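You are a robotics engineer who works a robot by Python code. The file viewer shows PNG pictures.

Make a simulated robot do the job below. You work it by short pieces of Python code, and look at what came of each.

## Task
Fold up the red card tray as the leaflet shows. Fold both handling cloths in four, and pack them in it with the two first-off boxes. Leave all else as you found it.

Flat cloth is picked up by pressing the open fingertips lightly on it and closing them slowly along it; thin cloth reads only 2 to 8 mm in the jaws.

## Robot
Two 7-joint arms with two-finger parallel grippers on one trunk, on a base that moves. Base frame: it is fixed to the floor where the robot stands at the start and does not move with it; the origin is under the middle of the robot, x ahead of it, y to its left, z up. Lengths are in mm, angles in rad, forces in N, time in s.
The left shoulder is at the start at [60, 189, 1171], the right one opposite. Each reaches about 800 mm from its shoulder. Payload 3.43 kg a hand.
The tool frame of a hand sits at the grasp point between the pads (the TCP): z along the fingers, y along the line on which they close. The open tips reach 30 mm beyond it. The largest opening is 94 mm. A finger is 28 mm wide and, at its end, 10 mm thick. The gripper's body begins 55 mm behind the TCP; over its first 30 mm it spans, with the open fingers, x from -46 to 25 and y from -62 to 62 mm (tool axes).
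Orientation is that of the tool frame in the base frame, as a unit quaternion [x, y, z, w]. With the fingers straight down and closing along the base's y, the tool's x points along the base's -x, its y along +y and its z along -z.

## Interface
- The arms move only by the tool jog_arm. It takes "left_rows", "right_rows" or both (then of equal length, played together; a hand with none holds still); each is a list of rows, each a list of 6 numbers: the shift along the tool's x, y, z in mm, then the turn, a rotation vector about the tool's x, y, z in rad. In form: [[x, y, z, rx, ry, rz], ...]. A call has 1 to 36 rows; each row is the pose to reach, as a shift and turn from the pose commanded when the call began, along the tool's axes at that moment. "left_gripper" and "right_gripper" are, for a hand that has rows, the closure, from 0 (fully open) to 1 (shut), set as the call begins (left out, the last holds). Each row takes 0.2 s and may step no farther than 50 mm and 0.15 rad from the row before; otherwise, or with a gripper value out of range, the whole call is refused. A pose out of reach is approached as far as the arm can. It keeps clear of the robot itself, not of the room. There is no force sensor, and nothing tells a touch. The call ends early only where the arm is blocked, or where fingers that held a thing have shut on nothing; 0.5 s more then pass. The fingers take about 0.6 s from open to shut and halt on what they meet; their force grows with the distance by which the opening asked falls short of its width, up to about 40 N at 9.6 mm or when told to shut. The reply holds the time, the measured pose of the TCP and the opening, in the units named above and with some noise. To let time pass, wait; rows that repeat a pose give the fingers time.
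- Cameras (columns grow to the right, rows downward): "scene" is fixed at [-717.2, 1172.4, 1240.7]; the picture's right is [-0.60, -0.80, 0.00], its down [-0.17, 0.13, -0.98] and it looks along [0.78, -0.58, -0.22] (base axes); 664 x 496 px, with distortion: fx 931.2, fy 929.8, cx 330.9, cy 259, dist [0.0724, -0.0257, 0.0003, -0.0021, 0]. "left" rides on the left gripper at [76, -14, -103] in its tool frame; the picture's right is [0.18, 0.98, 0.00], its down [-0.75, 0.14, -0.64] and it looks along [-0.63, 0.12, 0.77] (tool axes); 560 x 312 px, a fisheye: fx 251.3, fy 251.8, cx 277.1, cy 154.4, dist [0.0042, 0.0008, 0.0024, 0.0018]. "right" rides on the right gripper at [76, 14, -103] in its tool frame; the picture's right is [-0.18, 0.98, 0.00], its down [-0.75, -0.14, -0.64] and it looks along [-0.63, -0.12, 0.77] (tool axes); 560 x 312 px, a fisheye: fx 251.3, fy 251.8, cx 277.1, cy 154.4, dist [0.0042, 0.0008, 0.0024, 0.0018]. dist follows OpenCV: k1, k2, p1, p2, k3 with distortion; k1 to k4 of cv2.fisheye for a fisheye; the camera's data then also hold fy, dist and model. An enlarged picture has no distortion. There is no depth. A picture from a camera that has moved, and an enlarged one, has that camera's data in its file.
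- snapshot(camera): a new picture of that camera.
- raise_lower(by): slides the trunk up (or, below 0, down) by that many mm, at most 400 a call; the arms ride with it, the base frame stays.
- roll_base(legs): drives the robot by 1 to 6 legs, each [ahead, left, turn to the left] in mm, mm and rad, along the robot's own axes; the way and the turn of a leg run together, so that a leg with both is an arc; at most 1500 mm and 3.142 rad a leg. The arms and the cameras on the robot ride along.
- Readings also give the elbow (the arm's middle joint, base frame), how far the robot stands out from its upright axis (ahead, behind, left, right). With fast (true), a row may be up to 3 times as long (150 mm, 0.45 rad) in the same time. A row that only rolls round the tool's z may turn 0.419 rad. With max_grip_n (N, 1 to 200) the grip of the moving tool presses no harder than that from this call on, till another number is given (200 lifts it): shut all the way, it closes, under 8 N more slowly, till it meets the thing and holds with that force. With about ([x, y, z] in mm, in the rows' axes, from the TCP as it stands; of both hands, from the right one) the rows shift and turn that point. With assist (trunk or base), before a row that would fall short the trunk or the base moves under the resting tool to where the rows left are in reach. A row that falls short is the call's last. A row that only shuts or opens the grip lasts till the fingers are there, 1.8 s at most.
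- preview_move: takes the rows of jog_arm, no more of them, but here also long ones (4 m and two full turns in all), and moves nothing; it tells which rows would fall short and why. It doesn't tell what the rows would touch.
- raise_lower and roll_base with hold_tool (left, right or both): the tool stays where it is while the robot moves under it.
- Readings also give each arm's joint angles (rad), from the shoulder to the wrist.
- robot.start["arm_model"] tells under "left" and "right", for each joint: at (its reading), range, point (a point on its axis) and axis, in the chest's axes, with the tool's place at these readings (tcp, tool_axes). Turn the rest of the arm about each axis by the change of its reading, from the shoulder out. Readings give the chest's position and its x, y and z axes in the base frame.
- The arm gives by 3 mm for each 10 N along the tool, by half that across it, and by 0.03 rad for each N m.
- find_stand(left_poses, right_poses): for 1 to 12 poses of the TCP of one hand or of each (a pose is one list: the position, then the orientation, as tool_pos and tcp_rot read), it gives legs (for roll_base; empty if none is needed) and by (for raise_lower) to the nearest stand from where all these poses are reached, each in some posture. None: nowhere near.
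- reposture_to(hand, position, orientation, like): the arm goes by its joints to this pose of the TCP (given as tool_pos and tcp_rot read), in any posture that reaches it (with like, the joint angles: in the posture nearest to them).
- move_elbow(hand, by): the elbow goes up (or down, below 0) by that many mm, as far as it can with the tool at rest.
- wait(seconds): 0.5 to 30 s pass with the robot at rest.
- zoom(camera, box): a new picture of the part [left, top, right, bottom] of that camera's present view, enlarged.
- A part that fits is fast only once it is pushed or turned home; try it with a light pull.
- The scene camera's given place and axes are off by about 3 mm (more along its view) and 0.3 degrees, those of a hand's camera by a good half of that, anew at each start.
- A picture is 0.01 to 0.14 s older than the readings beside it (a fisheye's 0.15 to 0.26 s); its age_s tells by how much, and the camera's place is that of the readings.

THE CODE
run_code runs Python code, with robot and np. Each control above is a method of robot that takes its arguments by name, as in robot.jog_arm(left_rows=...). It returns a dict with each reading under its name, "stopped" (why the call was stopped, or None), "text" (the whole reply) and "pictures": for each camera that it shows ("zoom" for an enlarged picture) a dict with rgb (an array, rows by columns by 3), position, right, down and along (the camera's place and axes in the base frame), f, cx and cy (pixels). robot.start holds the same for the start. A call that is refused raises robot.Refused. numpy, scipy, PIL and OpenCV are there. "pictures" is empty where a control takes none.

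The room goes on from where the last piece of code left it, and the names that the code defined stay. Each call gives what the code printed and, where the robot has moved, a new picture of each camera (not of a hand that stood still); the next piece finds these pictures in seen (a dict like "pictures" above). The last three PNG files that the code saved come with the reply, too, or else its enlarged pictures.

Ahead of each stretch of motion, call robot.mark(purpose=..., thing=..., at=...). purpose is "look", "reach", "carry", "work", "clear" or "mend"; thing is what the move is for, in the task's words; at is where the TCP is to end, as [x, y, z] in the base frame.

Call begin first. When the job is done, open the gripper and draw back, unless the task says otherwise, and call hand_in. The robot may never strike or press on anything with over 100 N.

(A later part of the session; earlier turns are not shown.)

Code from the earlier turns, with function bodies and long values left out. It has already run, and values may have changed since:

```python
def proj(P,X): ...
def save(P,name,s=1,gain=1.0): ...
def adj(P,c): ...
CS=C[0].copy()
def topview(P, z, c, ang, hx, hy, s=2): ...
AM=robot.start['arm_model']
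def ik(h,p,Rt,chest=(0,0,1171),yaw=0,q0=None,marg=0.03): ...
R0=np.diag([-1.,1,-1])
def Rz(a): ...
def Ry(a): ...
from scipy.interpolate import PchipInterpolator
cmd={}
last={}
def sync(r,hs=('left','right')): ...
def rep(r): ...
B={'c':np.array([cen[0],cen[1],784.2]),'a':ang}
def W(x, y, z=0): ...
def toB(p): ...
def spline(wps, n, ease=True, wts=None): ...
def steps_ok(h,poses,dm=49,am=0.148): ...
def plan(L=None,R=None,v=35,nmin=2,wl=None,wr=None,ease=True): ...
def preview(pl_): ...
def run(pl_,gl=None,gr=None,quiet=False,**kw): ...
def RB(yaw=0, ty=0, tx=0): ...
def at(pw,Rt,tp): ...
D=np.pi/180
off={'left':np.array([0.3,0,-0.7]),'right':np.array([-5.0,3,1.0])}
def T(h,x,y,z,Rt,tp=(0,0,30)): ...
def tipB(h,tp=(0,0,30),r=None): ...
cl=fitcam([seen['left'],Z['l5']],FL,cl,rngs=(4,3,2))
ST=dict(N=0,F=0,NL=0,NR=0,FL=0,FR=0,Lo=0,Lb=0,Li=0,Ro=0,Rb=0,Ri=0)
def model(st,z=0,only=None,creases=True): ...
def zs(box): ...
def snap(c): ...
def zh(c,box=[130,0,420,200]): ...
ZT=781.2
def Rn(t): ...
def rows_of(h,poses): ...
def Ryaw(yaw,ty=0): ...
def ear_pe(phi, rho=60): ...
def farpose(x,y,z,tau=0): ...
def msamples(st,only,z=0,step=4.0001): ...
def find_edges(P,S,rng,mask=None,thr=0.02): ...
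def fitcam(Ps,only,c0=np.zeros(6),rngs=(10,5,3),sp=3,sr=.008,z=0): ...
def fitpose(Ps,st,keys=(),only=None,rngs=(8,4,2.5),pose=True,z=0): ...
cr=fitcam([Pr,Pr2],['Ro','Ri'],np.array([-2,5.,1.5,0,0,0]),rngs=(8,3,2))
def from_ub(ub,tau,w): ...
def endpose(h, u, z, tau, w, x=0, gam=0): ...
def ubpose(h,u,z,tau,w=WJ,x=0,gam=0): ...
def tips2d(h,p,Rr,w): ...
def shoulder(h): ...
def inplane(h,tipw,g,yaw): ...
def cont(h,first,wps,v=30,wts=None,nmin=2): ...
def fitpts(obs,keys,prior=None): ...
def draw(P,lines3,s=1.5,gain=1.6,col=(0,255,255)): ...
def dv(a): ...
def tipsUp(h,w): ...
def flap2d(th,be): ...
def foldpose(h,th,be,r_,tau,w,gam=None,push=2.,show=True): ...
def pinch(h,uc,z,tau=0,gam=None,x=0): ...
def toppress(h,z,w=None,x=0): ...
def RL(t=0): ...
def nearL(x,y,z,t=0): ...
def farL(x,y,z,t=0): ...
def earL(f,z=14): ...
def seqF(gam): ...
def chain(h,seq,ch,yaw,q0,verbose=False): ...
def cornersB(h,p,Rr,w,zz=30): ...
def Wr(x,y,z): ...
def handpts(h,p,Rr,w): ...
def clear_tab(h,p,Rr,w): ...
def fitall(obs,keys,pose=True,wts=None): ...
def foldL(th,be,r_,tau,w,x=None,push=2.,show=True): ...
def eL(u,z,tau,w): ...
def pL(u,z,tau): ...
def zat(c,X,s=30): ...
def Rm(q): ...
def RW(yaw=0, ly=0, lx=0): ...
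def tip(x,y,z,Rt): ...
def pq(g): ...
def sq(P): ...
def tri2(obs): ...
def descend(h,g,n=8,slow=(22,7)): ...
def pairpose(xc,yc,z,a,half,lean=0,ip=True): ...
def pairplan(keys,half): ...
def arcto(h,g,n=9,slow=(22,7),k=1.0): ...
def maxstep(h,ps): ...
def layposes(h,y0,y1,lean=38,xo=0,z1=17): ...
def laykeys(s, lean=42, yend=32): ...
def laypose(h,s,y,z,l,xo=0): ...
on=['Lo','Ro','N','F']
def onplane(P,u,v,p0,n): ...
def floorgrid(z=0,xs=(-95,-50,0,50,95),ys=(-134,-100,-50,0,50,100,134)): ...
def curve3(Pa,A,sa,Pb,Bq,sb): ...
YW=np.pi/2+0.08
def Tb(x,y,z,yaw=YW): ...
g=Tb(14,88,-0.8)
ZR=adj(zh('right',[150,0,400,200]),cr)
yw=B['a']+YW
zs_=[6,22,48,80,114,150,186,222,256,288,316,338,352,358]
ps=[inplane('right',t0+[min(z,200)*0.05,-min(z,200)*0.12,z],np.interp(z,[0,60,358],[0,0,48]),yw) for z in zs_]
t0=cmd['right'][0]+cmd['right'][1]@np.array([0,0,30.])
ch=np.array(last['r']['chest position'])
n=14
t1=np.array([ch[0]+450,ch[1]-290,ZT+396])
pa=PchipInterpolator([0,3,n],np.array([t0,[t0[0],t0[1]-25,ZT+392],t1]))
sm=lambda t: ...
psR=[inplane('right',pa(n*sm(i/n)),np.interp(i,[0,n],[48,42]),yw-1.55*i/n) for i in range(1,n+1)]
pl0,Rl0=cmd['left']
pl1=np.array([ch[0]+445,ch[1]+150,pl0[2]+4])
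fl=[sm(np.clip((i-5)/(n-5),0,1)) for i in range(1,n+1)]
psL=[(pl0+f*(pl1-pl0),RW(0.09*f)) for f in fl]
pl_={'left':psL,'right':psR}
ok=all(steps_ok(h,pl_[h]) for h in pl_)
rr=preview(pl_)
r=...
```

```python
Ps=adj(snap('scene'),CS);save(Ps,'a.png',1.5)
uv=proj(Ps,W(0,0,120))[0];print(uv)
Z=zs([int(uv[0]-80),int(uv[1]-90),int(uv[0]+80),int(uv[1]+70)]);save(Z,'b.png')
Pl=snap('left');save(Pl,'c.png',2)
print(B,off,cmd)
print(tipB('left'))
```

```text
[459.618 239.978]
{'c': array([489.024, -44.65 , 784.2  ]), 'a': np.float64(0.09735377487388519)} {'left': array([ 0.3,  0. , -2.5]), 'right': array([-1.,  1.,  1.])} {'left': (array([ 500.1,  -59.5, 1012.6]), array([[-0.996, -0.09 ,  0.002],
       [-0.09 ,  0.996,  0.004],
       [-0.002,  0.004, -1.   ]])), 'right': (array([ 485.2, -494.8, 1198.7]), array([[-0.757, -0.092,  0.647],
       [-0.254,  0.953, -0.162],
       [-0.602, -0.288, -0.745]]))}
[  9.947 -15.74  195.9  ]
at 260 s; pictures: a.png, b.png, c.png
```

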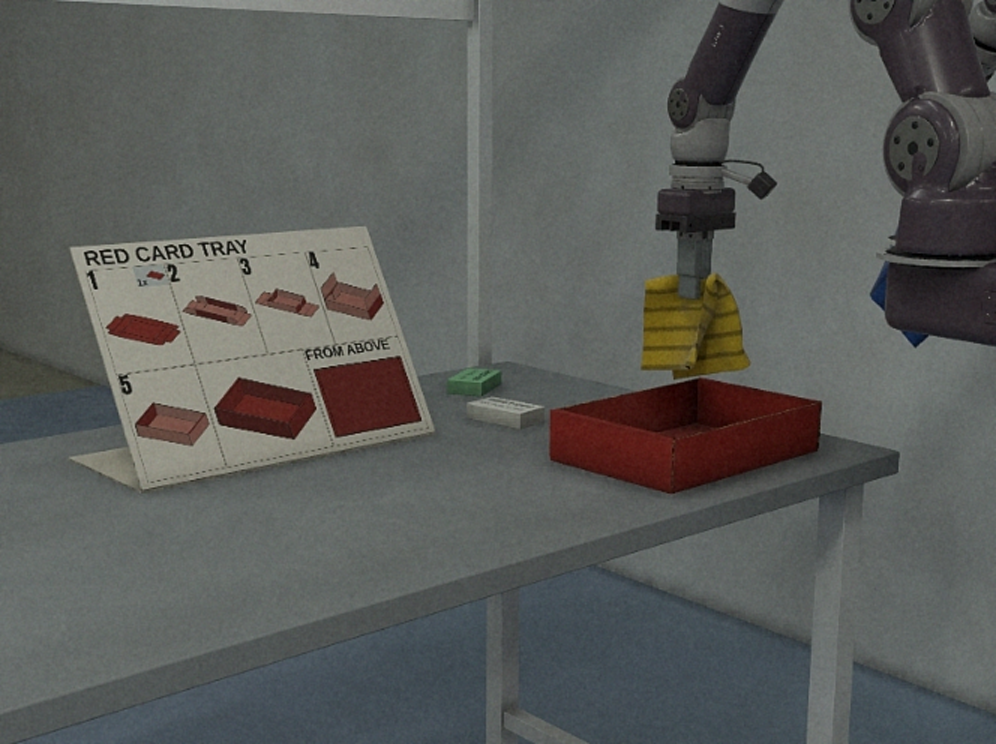

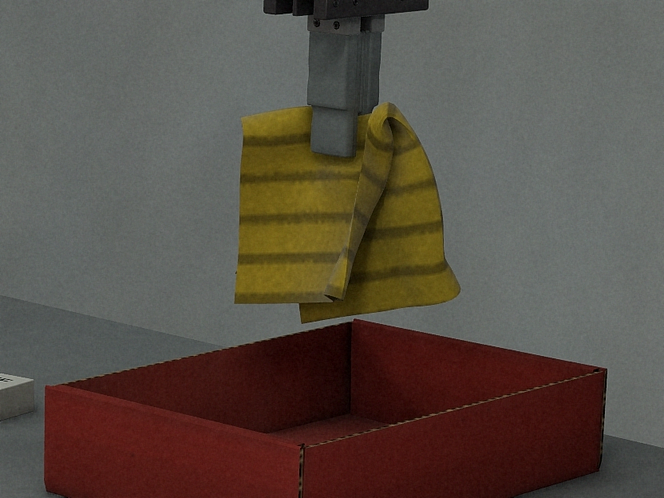

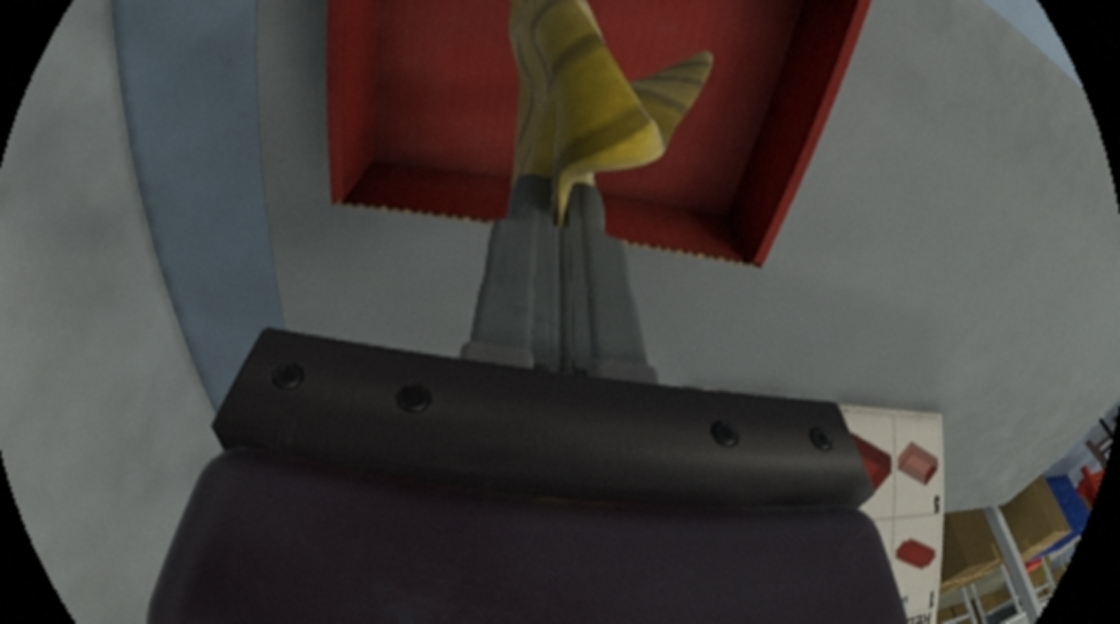

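```python
KY=[(-10,-110,194,0),(-21,-186,178,0),(-20,-200,158,2),(-19,-190,138,7),(-17,-165,120,13),(-13,-139,107,20),(-8,-114,98,27),(-3,-92,89,33),(1,-72,77,38),(4,-57,60,41),(5,-46,42,42),(5,-37,27,42)]
Lw=[laypose('left',-1,y,z,l,x) for x,y,z,l in KY]
pl=plan(L=Lw,v=34);print(len(pl['left']))
for p,Rr in pl['left']: print((toB(p+Rr@[0,0,30])+off['left']).round(0),end=' ')
preview(pl)
Q,e,m=chain('left',pl['left'],np.array([55.3,-208.8,1177.7]),-0.018,np.array(last['r']['left_joint angles']));print(Q[::3].round(2),e,m.round(2))
```

```text
17
[  7. -29. 196.] [  2. -47. 196.] [ -2. -69. 195.] [ -7. -94. 195.] [ -12. -122.  193.] [ -17. -154.  189.] [ -21. -182.  180.] [ -20. -200.  155.] [ -18. -182.  131.] [ -16. -156.  115.] [ -12. -131.  104.] [  -6. -107.   95.] [ -1. -84.  85.] [  2. -66.  71.] [  4. -53.  55.] [  5. -44.  39.] [  5. -37.  27.] preview: every row is in reach
[[-0.12  0.44  0.28  1.8  -0.01  0.62  0.24]
 [-0.29  0.46  0.28  1.77 -0.    0.63  0.4 ]
 [-0.49  0.58  0.25  1.64  0.    0.67  0.61]
 [-0.3   0.53  0.56  1.61  0.65  0.41 -0.19]
 [ 0.09  0.51  0.91  1.37  1.13  0.68 -0.99]
 [ 0.26  0.74  0.91  1.19  1.13  0.82 -1.15]] 0.0012176244287428026 [1.75 0.76 0.7  0.77 1.72 0.14 1.83]
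at 262 s; pictures: scene
```

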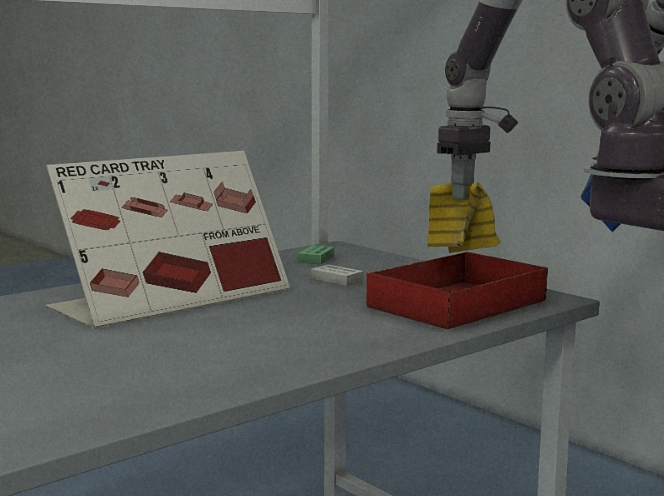

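```python
pl=plan(L=Lw,v=29);print(len(pl['left']))
robot.mark(purpose='carry',thing='yellow handling cloth',at=[float(v) for v in pl['left'][-1][0]])
r=run(pl);print(tipB('left'))
Ps=adj(snap('scene'),CS)
uv=proj(Ps,W(0,0,60))[0]
Z=zs([int(uv[0]-100),int(uv[1]-80),int(uv[0]+100),int(uv[1]+70)]);save(Z,'b.png')
Pl=snap('left');save(Pl,'c.png',2)
```

```text
20
t=267.0 stopped=None
 left p=[495.9 -60.1 835.8] w=2.8 q=[ 0.28  0.81  0.85  1.21  1.13  0.82 -1.19] dp=[ 0.6  0.9 -0.2] dr=[-0.001  0.002 -0.004]
 right p=[ 485.2 -493.4 1199.3] w=2.4 q=[ 0.24 -0.11  0.1   2.26  0.04  0.16 -0.49] dp=[0.  1.4 0.6] dr=[-0.001  0.     0.002]
left joints allow a turn about the tool's z of: [2.094, -4.363]
[  5.531 -36.127  26.813]
at 267 s; pictures: scene, left, b.png, c.png
```

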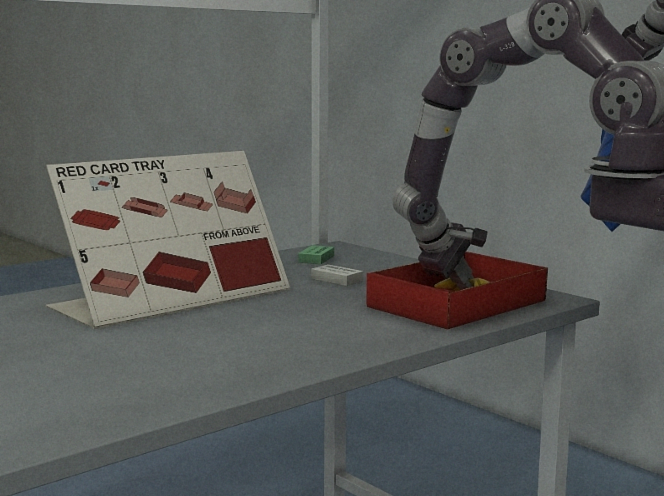

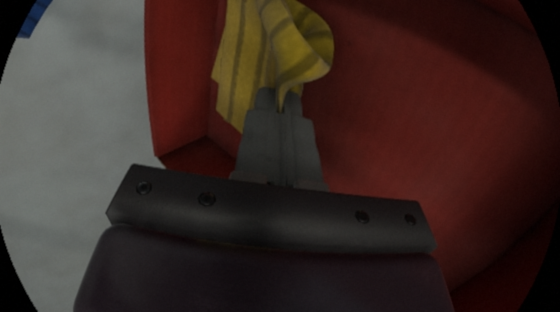

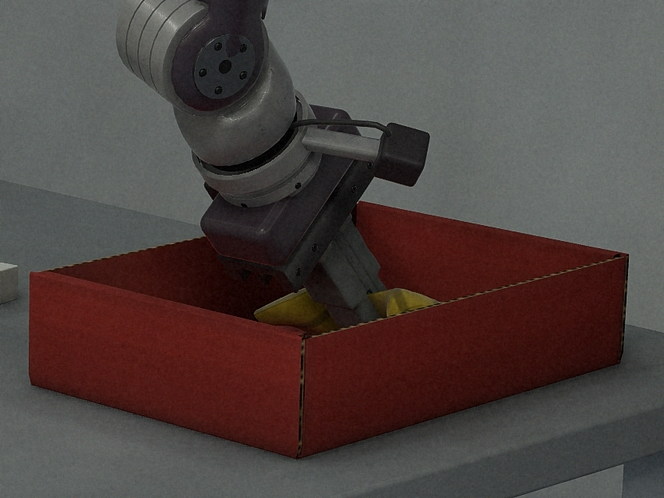

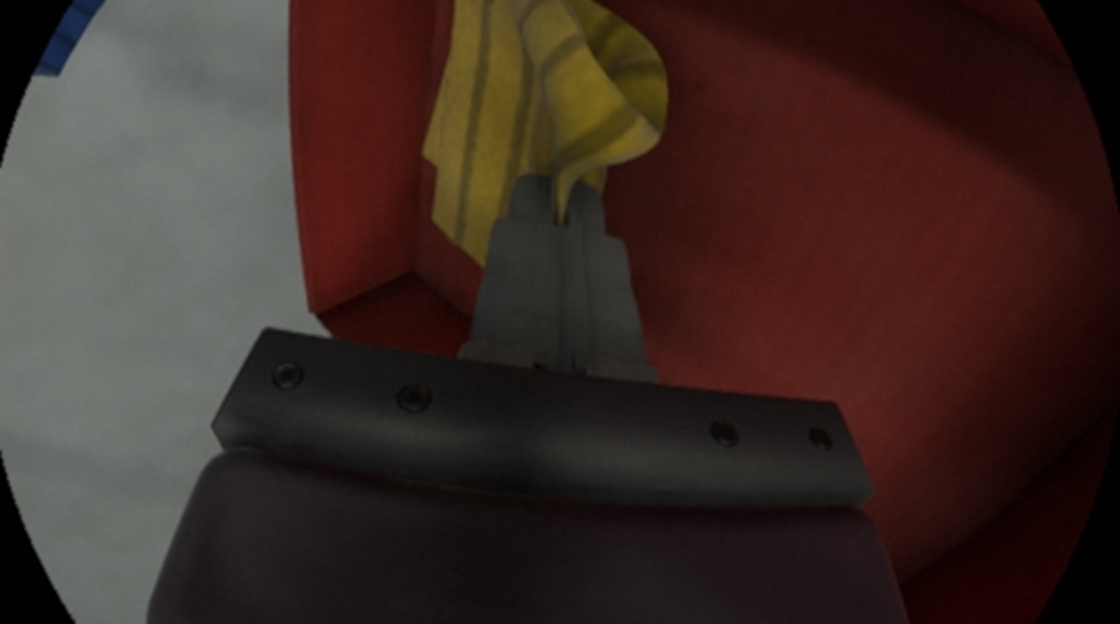

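```python
Z=zh('left',[170,0,390,150]);save(Z,'a.png',1,1.5)
Pr=snap('right');save(Pr,'b.png',2,1.3)
Pl=adj(snap('left'),cl)
tv=topview(Pl,B['c'][2]+3,B['c'],B['a'],110,150,3);save(tv,'c.png',1,1.5)
```

```text
at 267 s; pictures: a.png, b.png, c.png
```

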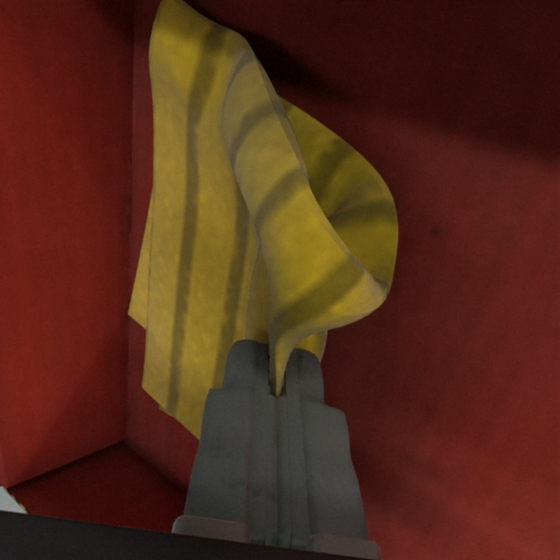

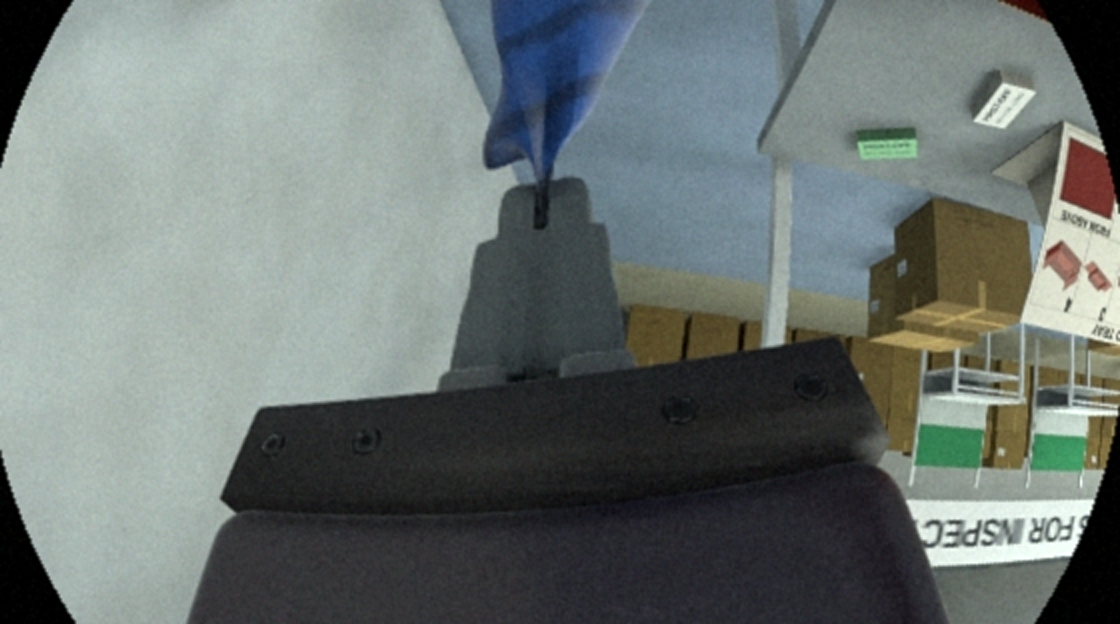

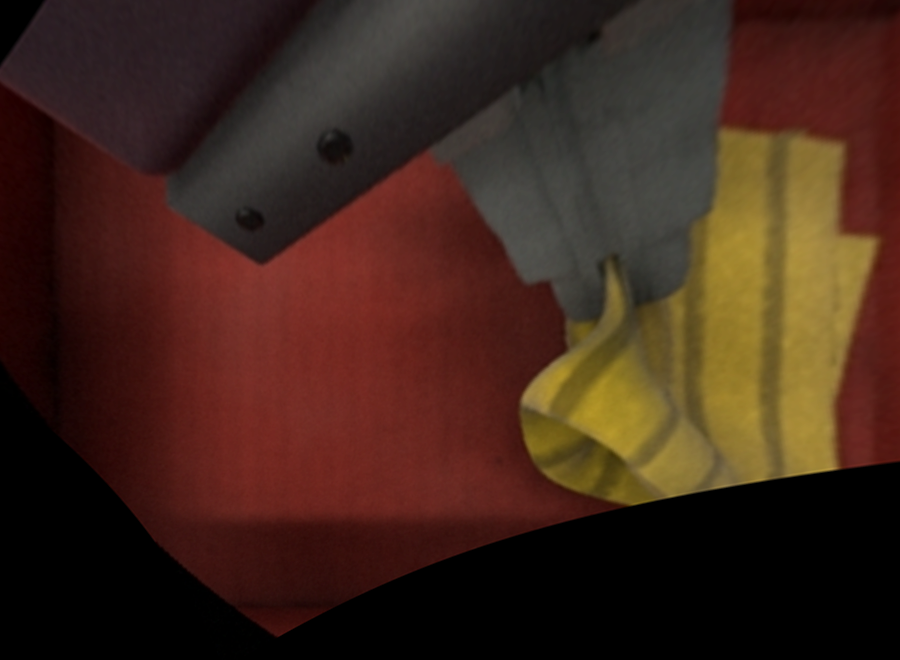

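```python
Z=adj(zh('left',[150,0,400,60]),cl);save(Z,'a.png',1.5,1.6);print(Z['rgb'].shape,Z['f'])
Z2=adj(zh('left',[200,0,290,140]),cl);save(Z2,'b.png',1.5,1.6)
tv=topview(Z,B['c'][2]+3,B['c'],B['a'],110,150,3);save(tv,'c.png',1,1.5)
print(toB(Pl['position']))
```

```text
(560, 560, 3) 443.5
[-70.653  43.295 137.39 ]
at 267 s; pictures: a.png, b.png, c.png
```

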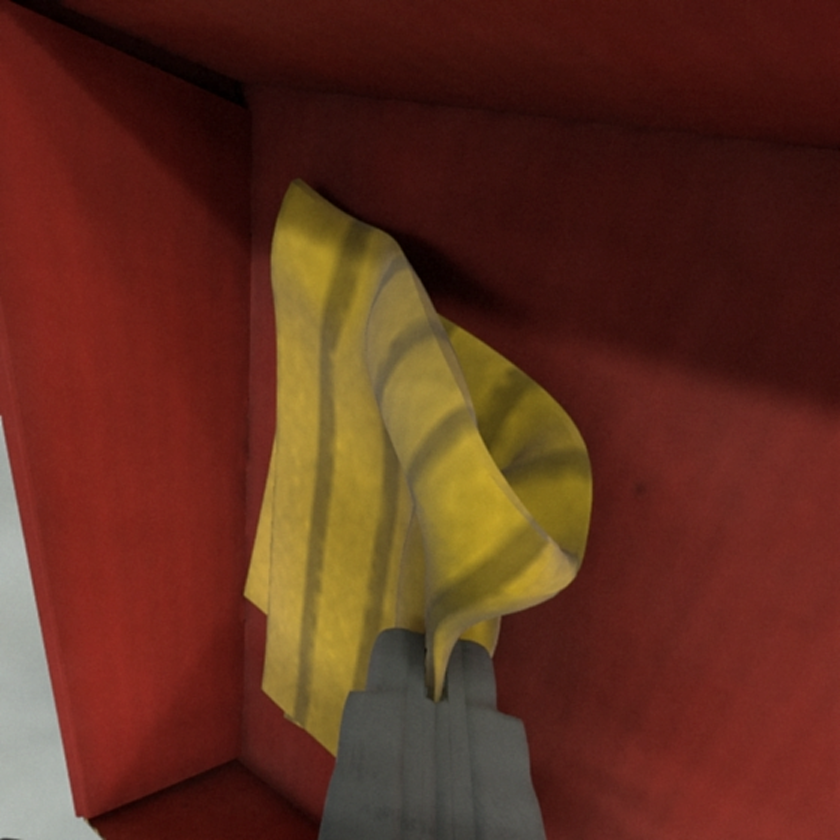

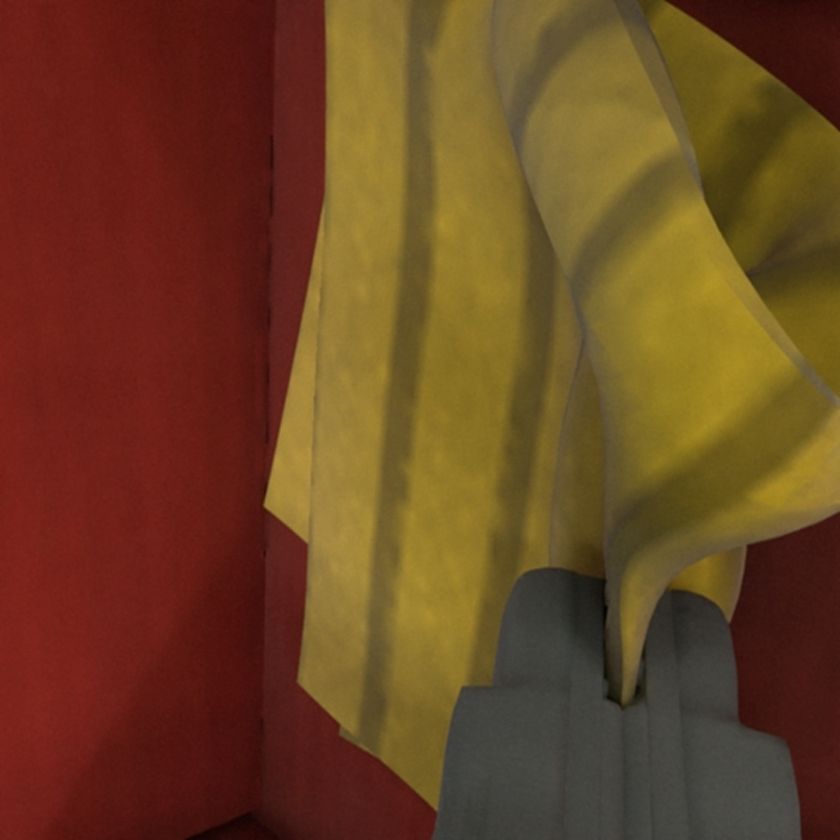

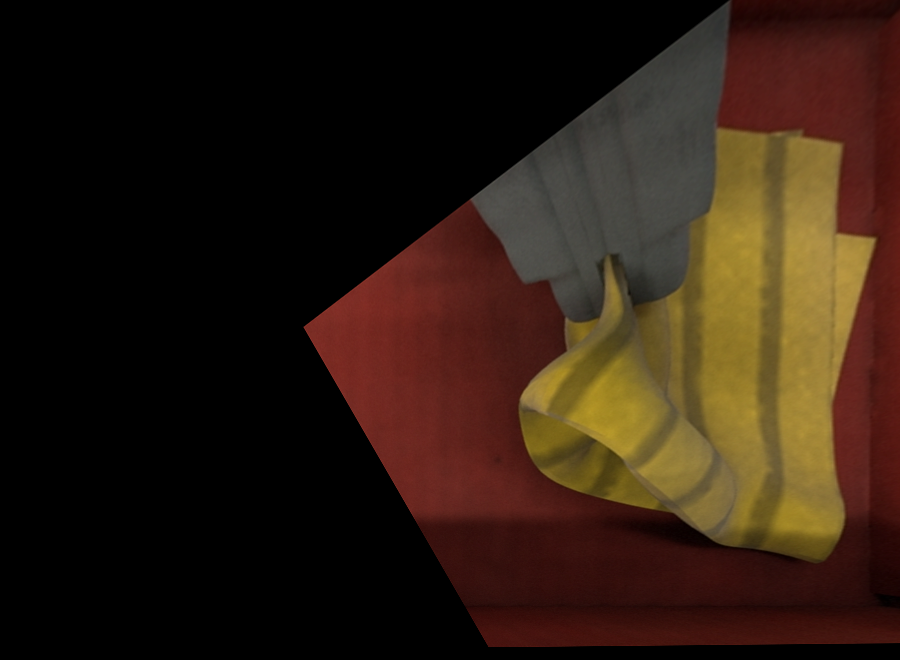

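```python
g=laypose('left',-1,-29,19,42,5)
pl={'left':spline([cmd['left'],g],2)}
robot.mark(purpose='carry',thing='yellow handling cloth',at=[float(v) for v in g[0]])
r=run(pl,quiet=True);print(tipB('left'))
a=laypose('left',-1,-6,19,42,5);b=laypose('left',-1,8,26,42,5);c=laypose('left',-1,30,62,34,5);d=laypose('left',-1,25,140,12,5)
e=T('left',20,-20,205,RB(0))
seq=[g,g,laypose('left',-1,-21,19,42,5),a]+spline([a,b,c,d,e],10)
pl={'left':seq};print(steps_ok('left',seq,45));preview(pl)
```

```text
[  6.073 -28.742  18.612]
True
preview: every row is in reach
at 268 s; pictures: scene, left
```

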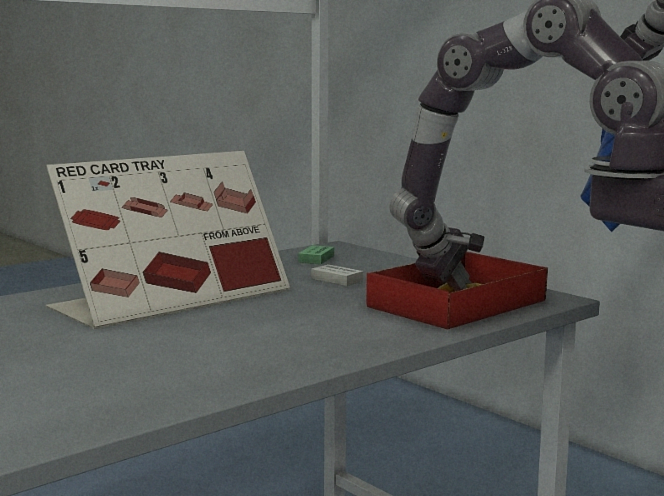

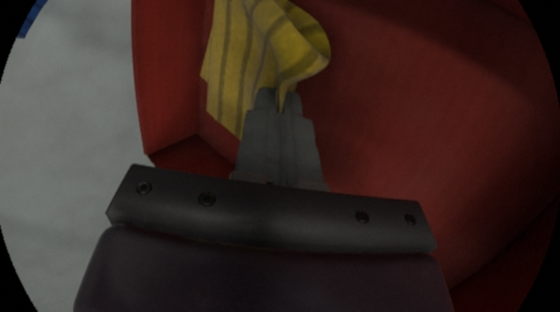

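```python
a=laypose('left',-1,-6,19,42,5);b=laypose('left',-1,3,29,42,5);c=laypose('left',-1,22,66,34,5);d=laypose('left',-1,18,140,12,5)
e=T('left',20,-20,205,RB(0))
seq=[g,g,laypose('left',-1,-21,19,42,5),a]+spline([a,b,c,d,e],10)
print(steps_ok('left',seq,45))
robot.mark(purpose='clear',thing='yellow handling cloth',at=[float(v) for v in e[0]])
r=run({'left':seq},gl=1-22/94)
Pl=adj(snap('left'),cl)
Z=adj(zh('left',[150,0,400,120]),cl);save(Z,'a.png',1.5,1.4)
tv=topview(Z,B['c'][2]+3,B['c'],B['a'],110,150,3);save(tv,'c.png',1,1.5)
```

```text
True
t=271.5 stopped=None
 left p=[ 511.6  -62.  1021.5] w=22.0 q=[-0.09  0.35  0.46  1.63  0.    0.7   0.2 ] dp=[ 1.   0.6 -0.2] dr=[-0.002 -0.002 -0.003]
 right p=[ 485.4 -493.8 1199.2] w=2.4 q=[ 0.24 -0.11  0.1   2.26  0.04  0.16 -0.49] dp=[0.2 1.  0.5] dr=[0. 0. 0.]
left joints allow a turn about the tool's z of: [3.142, -2.793]
at 272 s; pictures: scene, left, a.png, c.png
```

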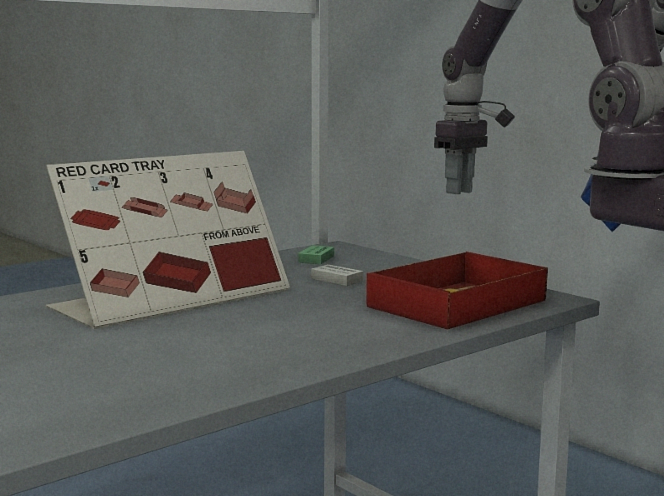

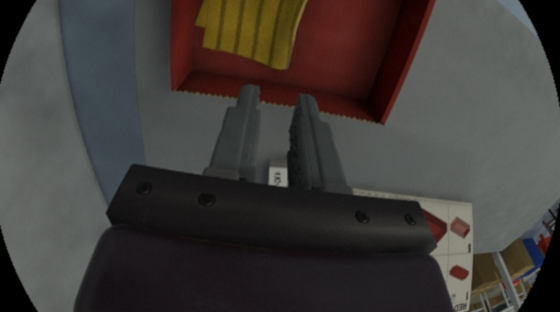

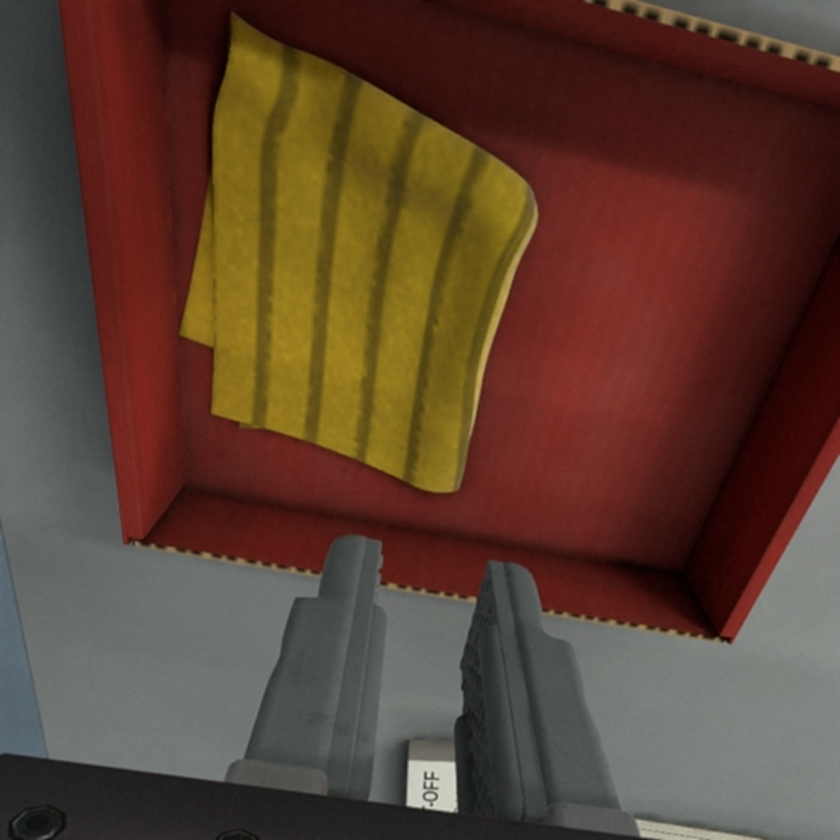

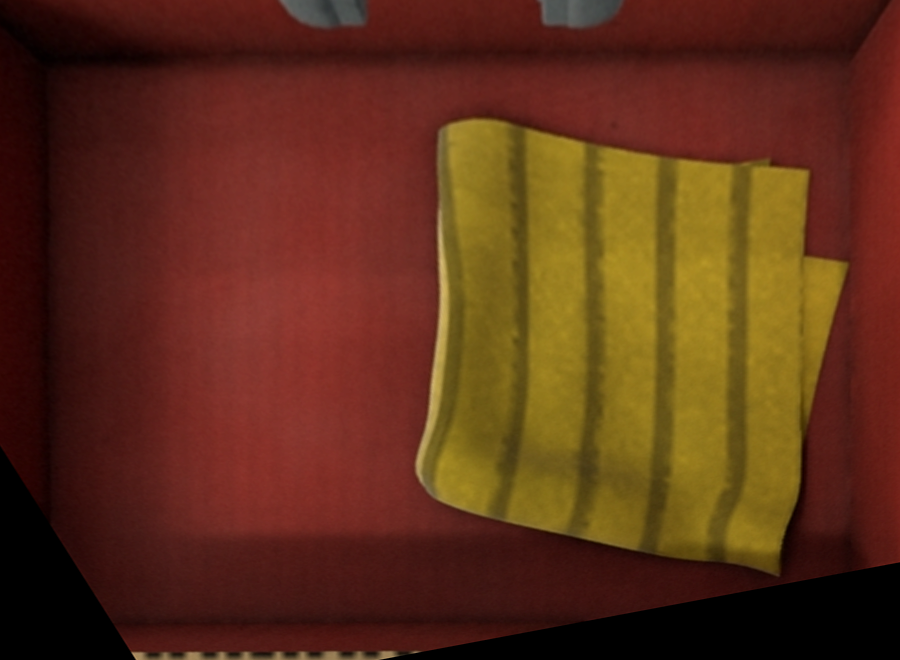

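```python
print(last['r']['text'])
ch=np.array([30,340,1177.7])
def inpl(h,tipw,g,yaw,ch):
    sh=ch+[60,189 if h=='left' else -189,0];az=np.arctan2(tipw[1]-sh[1],tipw[0]-sh[0])
    return at(tipw,Rz(az)@Ry(-g*D)@Rz(-az+yaw)@R0,[0,0,30])
qr=np.array(last['r']['right_joint angles']);ql=np.array(last['r']['left_joint angles'])
for x,y,z,g in [(560,300,320,15),(560,300,320,25),(600,300,320,25),(600,300,320,30),(520,300,320,20),(640,220,280,25),(640,220,280,30)]:
    p,Rr=inpl('right',np.array([x,y,ZT+z]),g,-1.9,ch);q,e=ik('right',p,Rr,chest=ch,yaw=0,q0=qr+[0,0,0,0,0,0,2]);print(x,y,z,g,q.round(2),round(e,1))
print(np.array(AM['right']['range']).round(2).tolist())
```

```text
time_s: 271.5
left_tool_pos: [511.6, -62.0, 1021.5]
left_tcp_rot: [-0.047, 0.999, -0.001, 0.001]
left_gripper_width: 22.0
left_joint angles: [-0.087, 0.349, 0.461, 1.63, 0.002, 0.7, 0.201]
left_elbow: [309.0, -40.2, 1412.1]
right_tool_pos: [485.4, -493.8, 1199.2]
right_tcp_rot: [-0.093, 0.929, -0.121, 0.336]
right_gripper_width: 2.4
right_joint angles: [0.236, -0.106, 0.098, 2.257, 0.037, 0.162, -0.489]
right_elbow: [126.0, -401.1, 1495.0]
left joints allow a turn about the tool's z of: [3.142, -2.793]
trunk travel left (down, up): [-750.0, 240.0]
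robot x, y, heading: [52.0, -207.4, -0.019]
stands out: [500.0, 250.0, 270.0, 320.0]
chest position: [55.1, -207.5, 1177.6]
chest axes: [[0.9998, -0.019, -0.0012], [0.019, 0.9998, 0.0001], [0.0012, -0.0002, 1.0]]
560 300 320 15 [-0.31  0.51 -0.    1.61  0.    0.76  2.2 ] 0.0
560 300 320 25 [-0.3   0.39  0.06  1.79  0.    0.47  2.2 ] 0.0
600 300 320 25 [-0.28  0.52  0.02  1.63  0.    0.55  2.18] 0.0
600 300 320 30 [-0.28  0.46  0.05  1.71  0.    0.39  2.18] 0.0
520 300 320 20 [-0.33  0.33  0.06  1.86  0.    0.55  2.23] 0.0
640 220 280 25 [-0.12  0.64  0.03  1.55  0.    0.49  2.02] 0.0
640 220 280 30 [-0.12  0.59  0.06  1.64  0.    0.33  2.02] 0.0
[[-2.25, 2.25], [-0.31, 2.71], [-0.45, 1.66], [0.03, 2.57], [-2.86, 2.86], [-2.01, 0.96], [-3.0, 3.0]]
at 272 s; pictures: none, as the robot has not moved
```

```python
for x,y,z,g in [(470,350,165,60),(560,310,105,60),(470,350,165,50),(560,310,105,50),(560,310,105,70)]:
    sh=ch+[60,189,0];az=np.arctan2(y-sh[1],x-sh[0])
    p,Rr=inpl('left',np.array([x,y,ZT+z]),g,az,ch);q,e=ik('left',p,Rr,chest=ch,yaw=0,q0=ql);print(x,y,z,g,round(az,2),q.round(2),round(e,1))
dx,dy=30-55.1,340+207.5;hd=-0.019
leg=[dx*np.cos(hd)+dy*np.sin(hd),-dx*np.sin(hd)+dy*np.cos(hd),0]
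robot.mark(purpose='mend',thing='blue handling cloth',at=[485.4+dx,-493.8+dy,1199.])
r=robot.roll_base(legs=[[float(v) for v in leg]]);sync(r);rep(r);print(r['chest position'],r['robot x, y, heading'])
```

```text
470 350 165 60 -0.44 [-0.44  0.14  1.22  1.79 -0.   -1.06  0.  ] 0.0
560 310 105 60 -0.44 [-0.43  0.62  0.98  1.42 -0.   -0.93  0.  ] 0.0
470 350 165 50 -0.44 [-0.44  0.13  1.06  1.86 -0.   -0.77  0.  ] 0.0
560 310 105 50 -0.44 [-0.43  0.58  0.88  1.47 -0.   -0.66  0.  ] 0.0
560 310 105 70 -0.44 [-0.43  0.7   1.06  1.33 -0.   -1.18  0.  ] 0.0
t=275.1 stopped=None
 left p=[ 490.8  481.7 1021.2] w=22.0 q=[-0.09  0.35  0.46  1.63  0.    0.7   0.2 ] dp=[0. 0. 0.] dr=[0. 0. 0.]
 right p=[ 459.8   50.7 1199.3] w=2.4 q=[ 0.24 -0.11  0.1   2.26  0.04  0.16 -0.49] dp=[0. 0. 0.] dr=[0. 0. 0.]
[33.2, 341.5, 1177.6] [32.4, 342.4, -0.027]
at 275 s; pictures: scene, right, left
```

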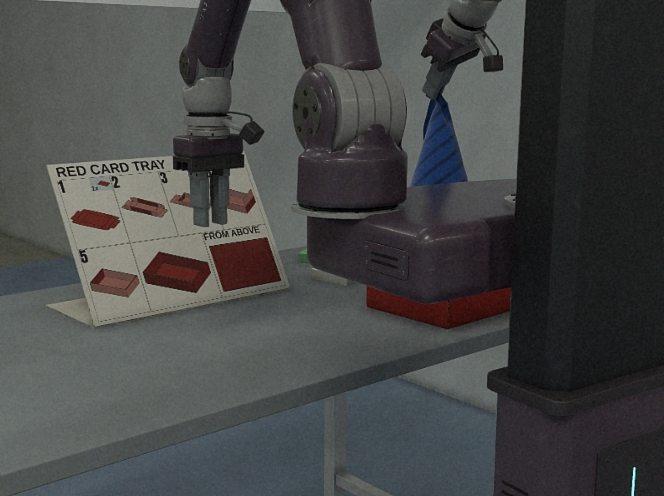

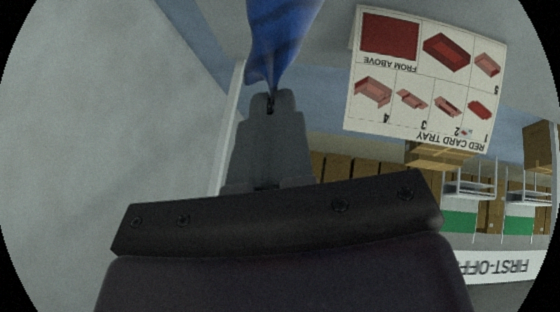

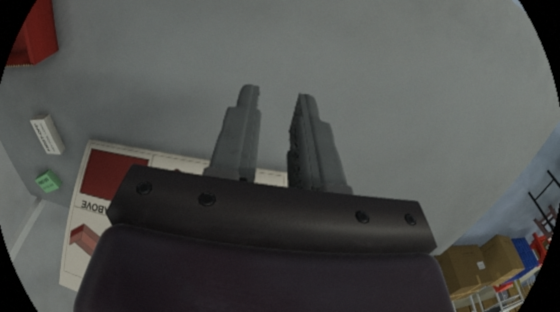

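```python
Ps=adj(seen['scene'],CS)
for X in [(580,300,900),(590,335,900),(590,350,900),(600,350,1100)]: print(X,proj(Ps,np.array(X,float))[0].round())
hang=np.array([585,345.])
shL=shoulder('left');azL=np.arctan2(hang[1]-shL[1],hang[0]-shL[0]);print(azL)
yawR=-np.pi/2+azL
Rw=[inplane('right',np.array([520,170,ZT+392]),36,-0.5),inplane('right',np.array([565,280,ZT+362]),28,-1.35),inplane('right',np.array([hang[0],hang[1],ZT+322]),22,yawR)]
pre=np.r_[hang-135*np.array([np.cos(azL),np.sin(azL)]),ZT+168]
Lw=[inplane('left',pre,58,azL)]
pl=plan(L=Lw,R=Rw,v=30);print(len(pl['left']));preview(pl)
chs=np.array(last['r']['chest position'])
for h in pl:
    Q,e,m=chain(h,pl[h],chs,-0.027,np.array(last['r'][h+'_joint angles']));print(Q[::3].round(2),round(e,1),m.round(2))
    print([(p+Rr@[0,0,30]-[0,0,ZT]).round().tolist() for p,Rr in pl[h][::2]])
```

```text
(580, 300, 900) [278. 257.]
(590, 335, 900) [258. 259.]
(590, 350, 900) [250. 260.]
(600, 350, 1100) [245. 141.]
-0.3603029965116378
20
preview: every row is in reach
[[-0.1   0.34  0.47  1.65  0.01  0.66  0.19]
 [-0.12  0.25  0.54  1.75  0.01  0.45  0.16]
 [-0.16  0.16  0.64  1.86  0.05  0.16  0.1 ]
 [-0.2   0.11  0.71  2.   -0.04 -0.19  0.15]
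 [-0.25  0.09  0.86  2.05 -0.01 -0.55  0.08]
 [-0.29  0.1   1.    2.04 -0.   -0.86  0.04]
 [-0.33  0.14  1.11  1.99  0.   -1.09  0.01]] 0.0 [1.92 0.4  0.52 0.52 2.75 0.3  2.78]
[[490.0, 479.0, 209.0], [488.0, 473.0, 205.0], [486.0, 465.0, 199.0], [483.0, 455.0, 194.0], [479.0, 444.0, 188.0], [475.0, 432.0, 183.0], [471.0, 421.0, 178.0], [467.0, 411.0, 174.0], [463.0, 402.0, 171.0], [460.0, 395.0, 169.0]]
[[ 0.2  -0.1   0.1   2.24 -0.05  0.18 -0.32]
 [ 0.07 -0.06  0.1   2.18 -0.13  0.27  0.12]
 [-0.05  0.01  0.09  2.09 -0.03  0.33  0.49]
 [-0.19  0.13  0.07  1.95 -0.09  0.43  1.07]
 [-0.27  0.27  0.06  1.8  -0.03  0.51  1.51]
 [-0.35  0.41  0.04  1.66 -0.02  0.59  1.94]
 [-0.39  0.52  0.03  1.56 -0.01  0.64  2.24]] 0.0 [1.85 0.22 0.49 0.32 2.74 0.31 0.7 ]
[[482.0, 56.0, 395.0], [491.0, 84.0, 395.0], [502.0, 120.0, 394.0], [516.0, 160.0, 392.0], [531.0, 198.0, 388.0], [546.0, 233.0, 379.0], [560.0, 267.0, 367.0], [571.0, 296.0, 354.0], [578.0, 321.0, 340.0], [583.0, 339.0, 327.0]]
at 278 s; pictures: scene
```

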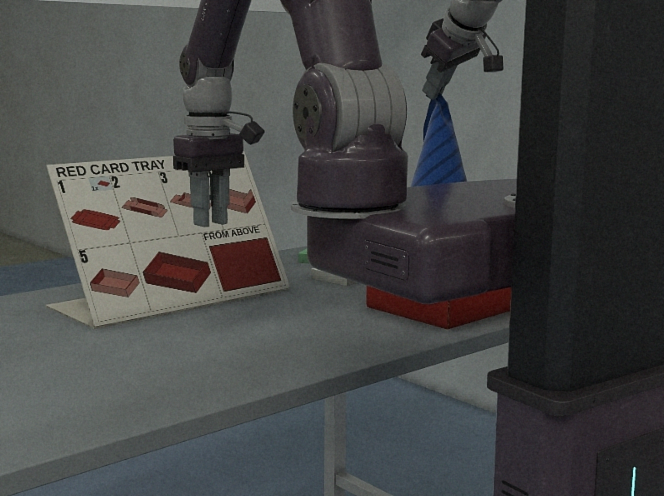

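```python
robot.mark(purpose='mend',thing='blue handling cloth',at=[float(v) for v in pl['right'][-1][0]])
r=run(pl)
Ps=adj(snap('scene'),CS);uv=proj(Ps,np.r_[hang,ZT+160])[0]
Zs=zs([int(uv[0]-110),int(uv[1]-110),int(uv[0]+110),int(uv[1]+110)]);save(Zs,'a.png',1.3,1.3)
Pl=adj(snap('left'),cl);save(Pl,'b.png',2,1.3)
```

```text
t=282.5 stopped=None
 left p=[434.2 402.3 965.4] w=22.0 q=[-0.33 -0.1   1.39  1.83 -0.   -1.   -0.  ] dp=[-0.7  0.7  0.3] dr=[ 0.002  0.002 -0.004]
 right p=[ 574.1  341.9 1131.9] w=2.4 q=[-0.4   0.57 -0.06  1.6  -0.    0.64  2.31] dp=[-0.4  1.   0.9] dr=[ 0.001 -0.005  0.002]
left joints allow a turn about the tool's z of: [2.967, -2.967] right joints allow a turn about the tool's z of: [0.698, -5.236]
at 283 s; pictures: scene, right, left, a.png, b.png
```

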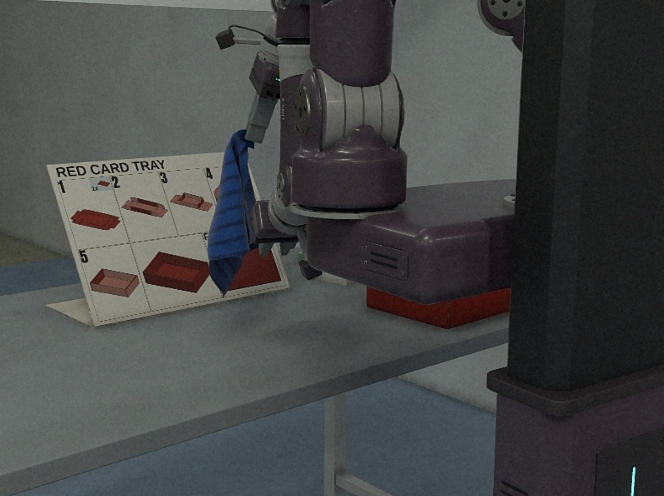

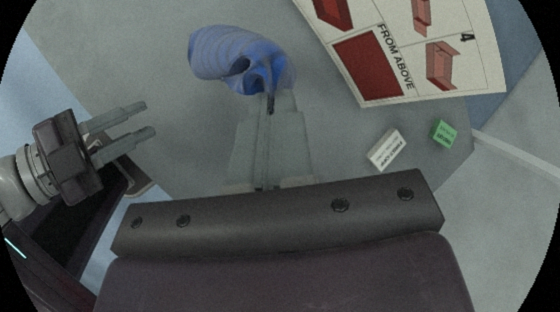

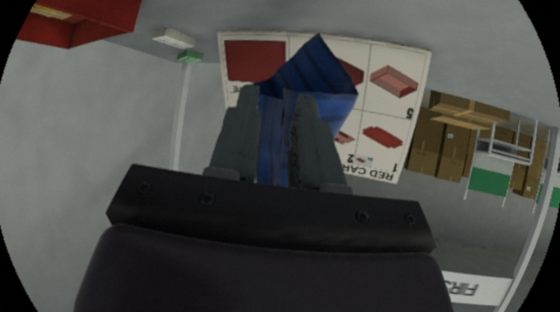

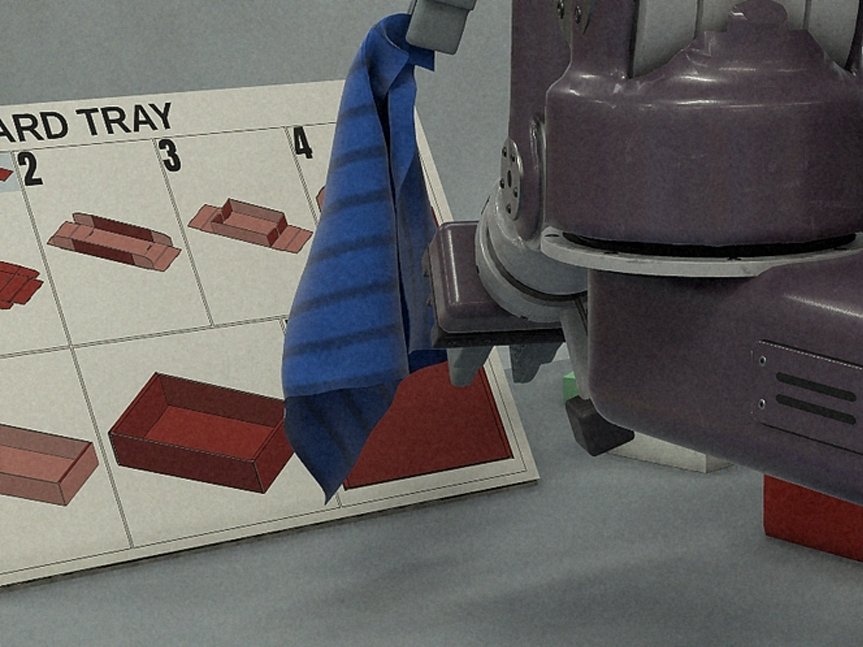

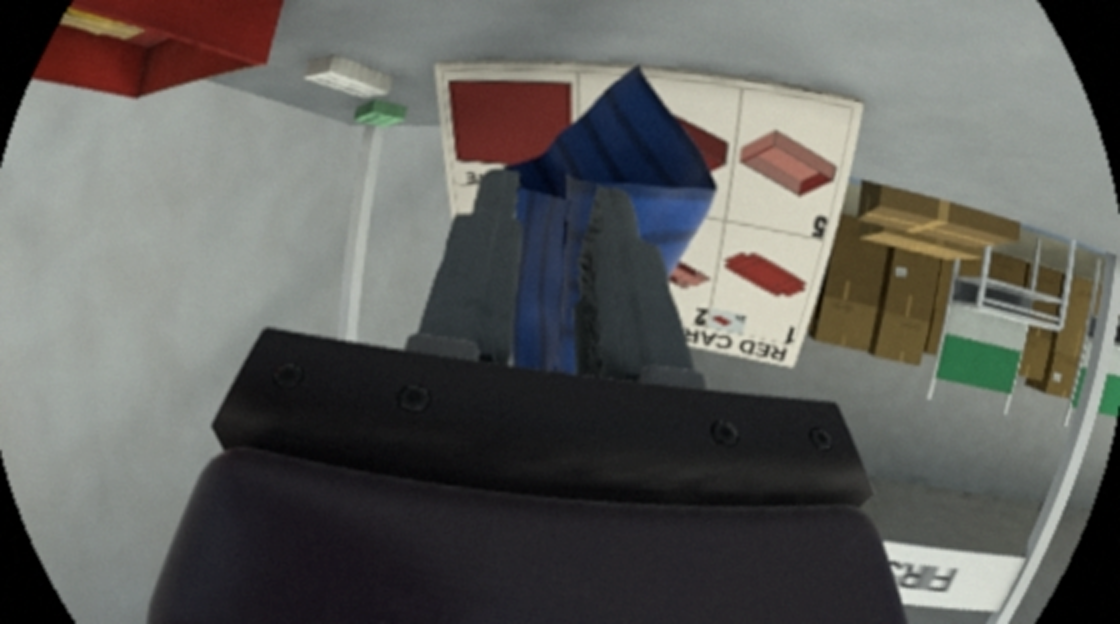

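```python
ZL=adj(zh('left',[230,20,370,160]),cl);save(ZL,'a.png',1.6,1.5)
ZR=adj(zh('right',[175,10,305,130]),cr);save(ZR,'b.png',1.6,1.3)
ZS=zs([180,120,300,305]);save(ZS,'c.png',1.6,1.6);print(ZS['rgb'].shape)
```

```text
(498, 664, 3)
at 284 s; pictures: a.png, b.png, c.png
```

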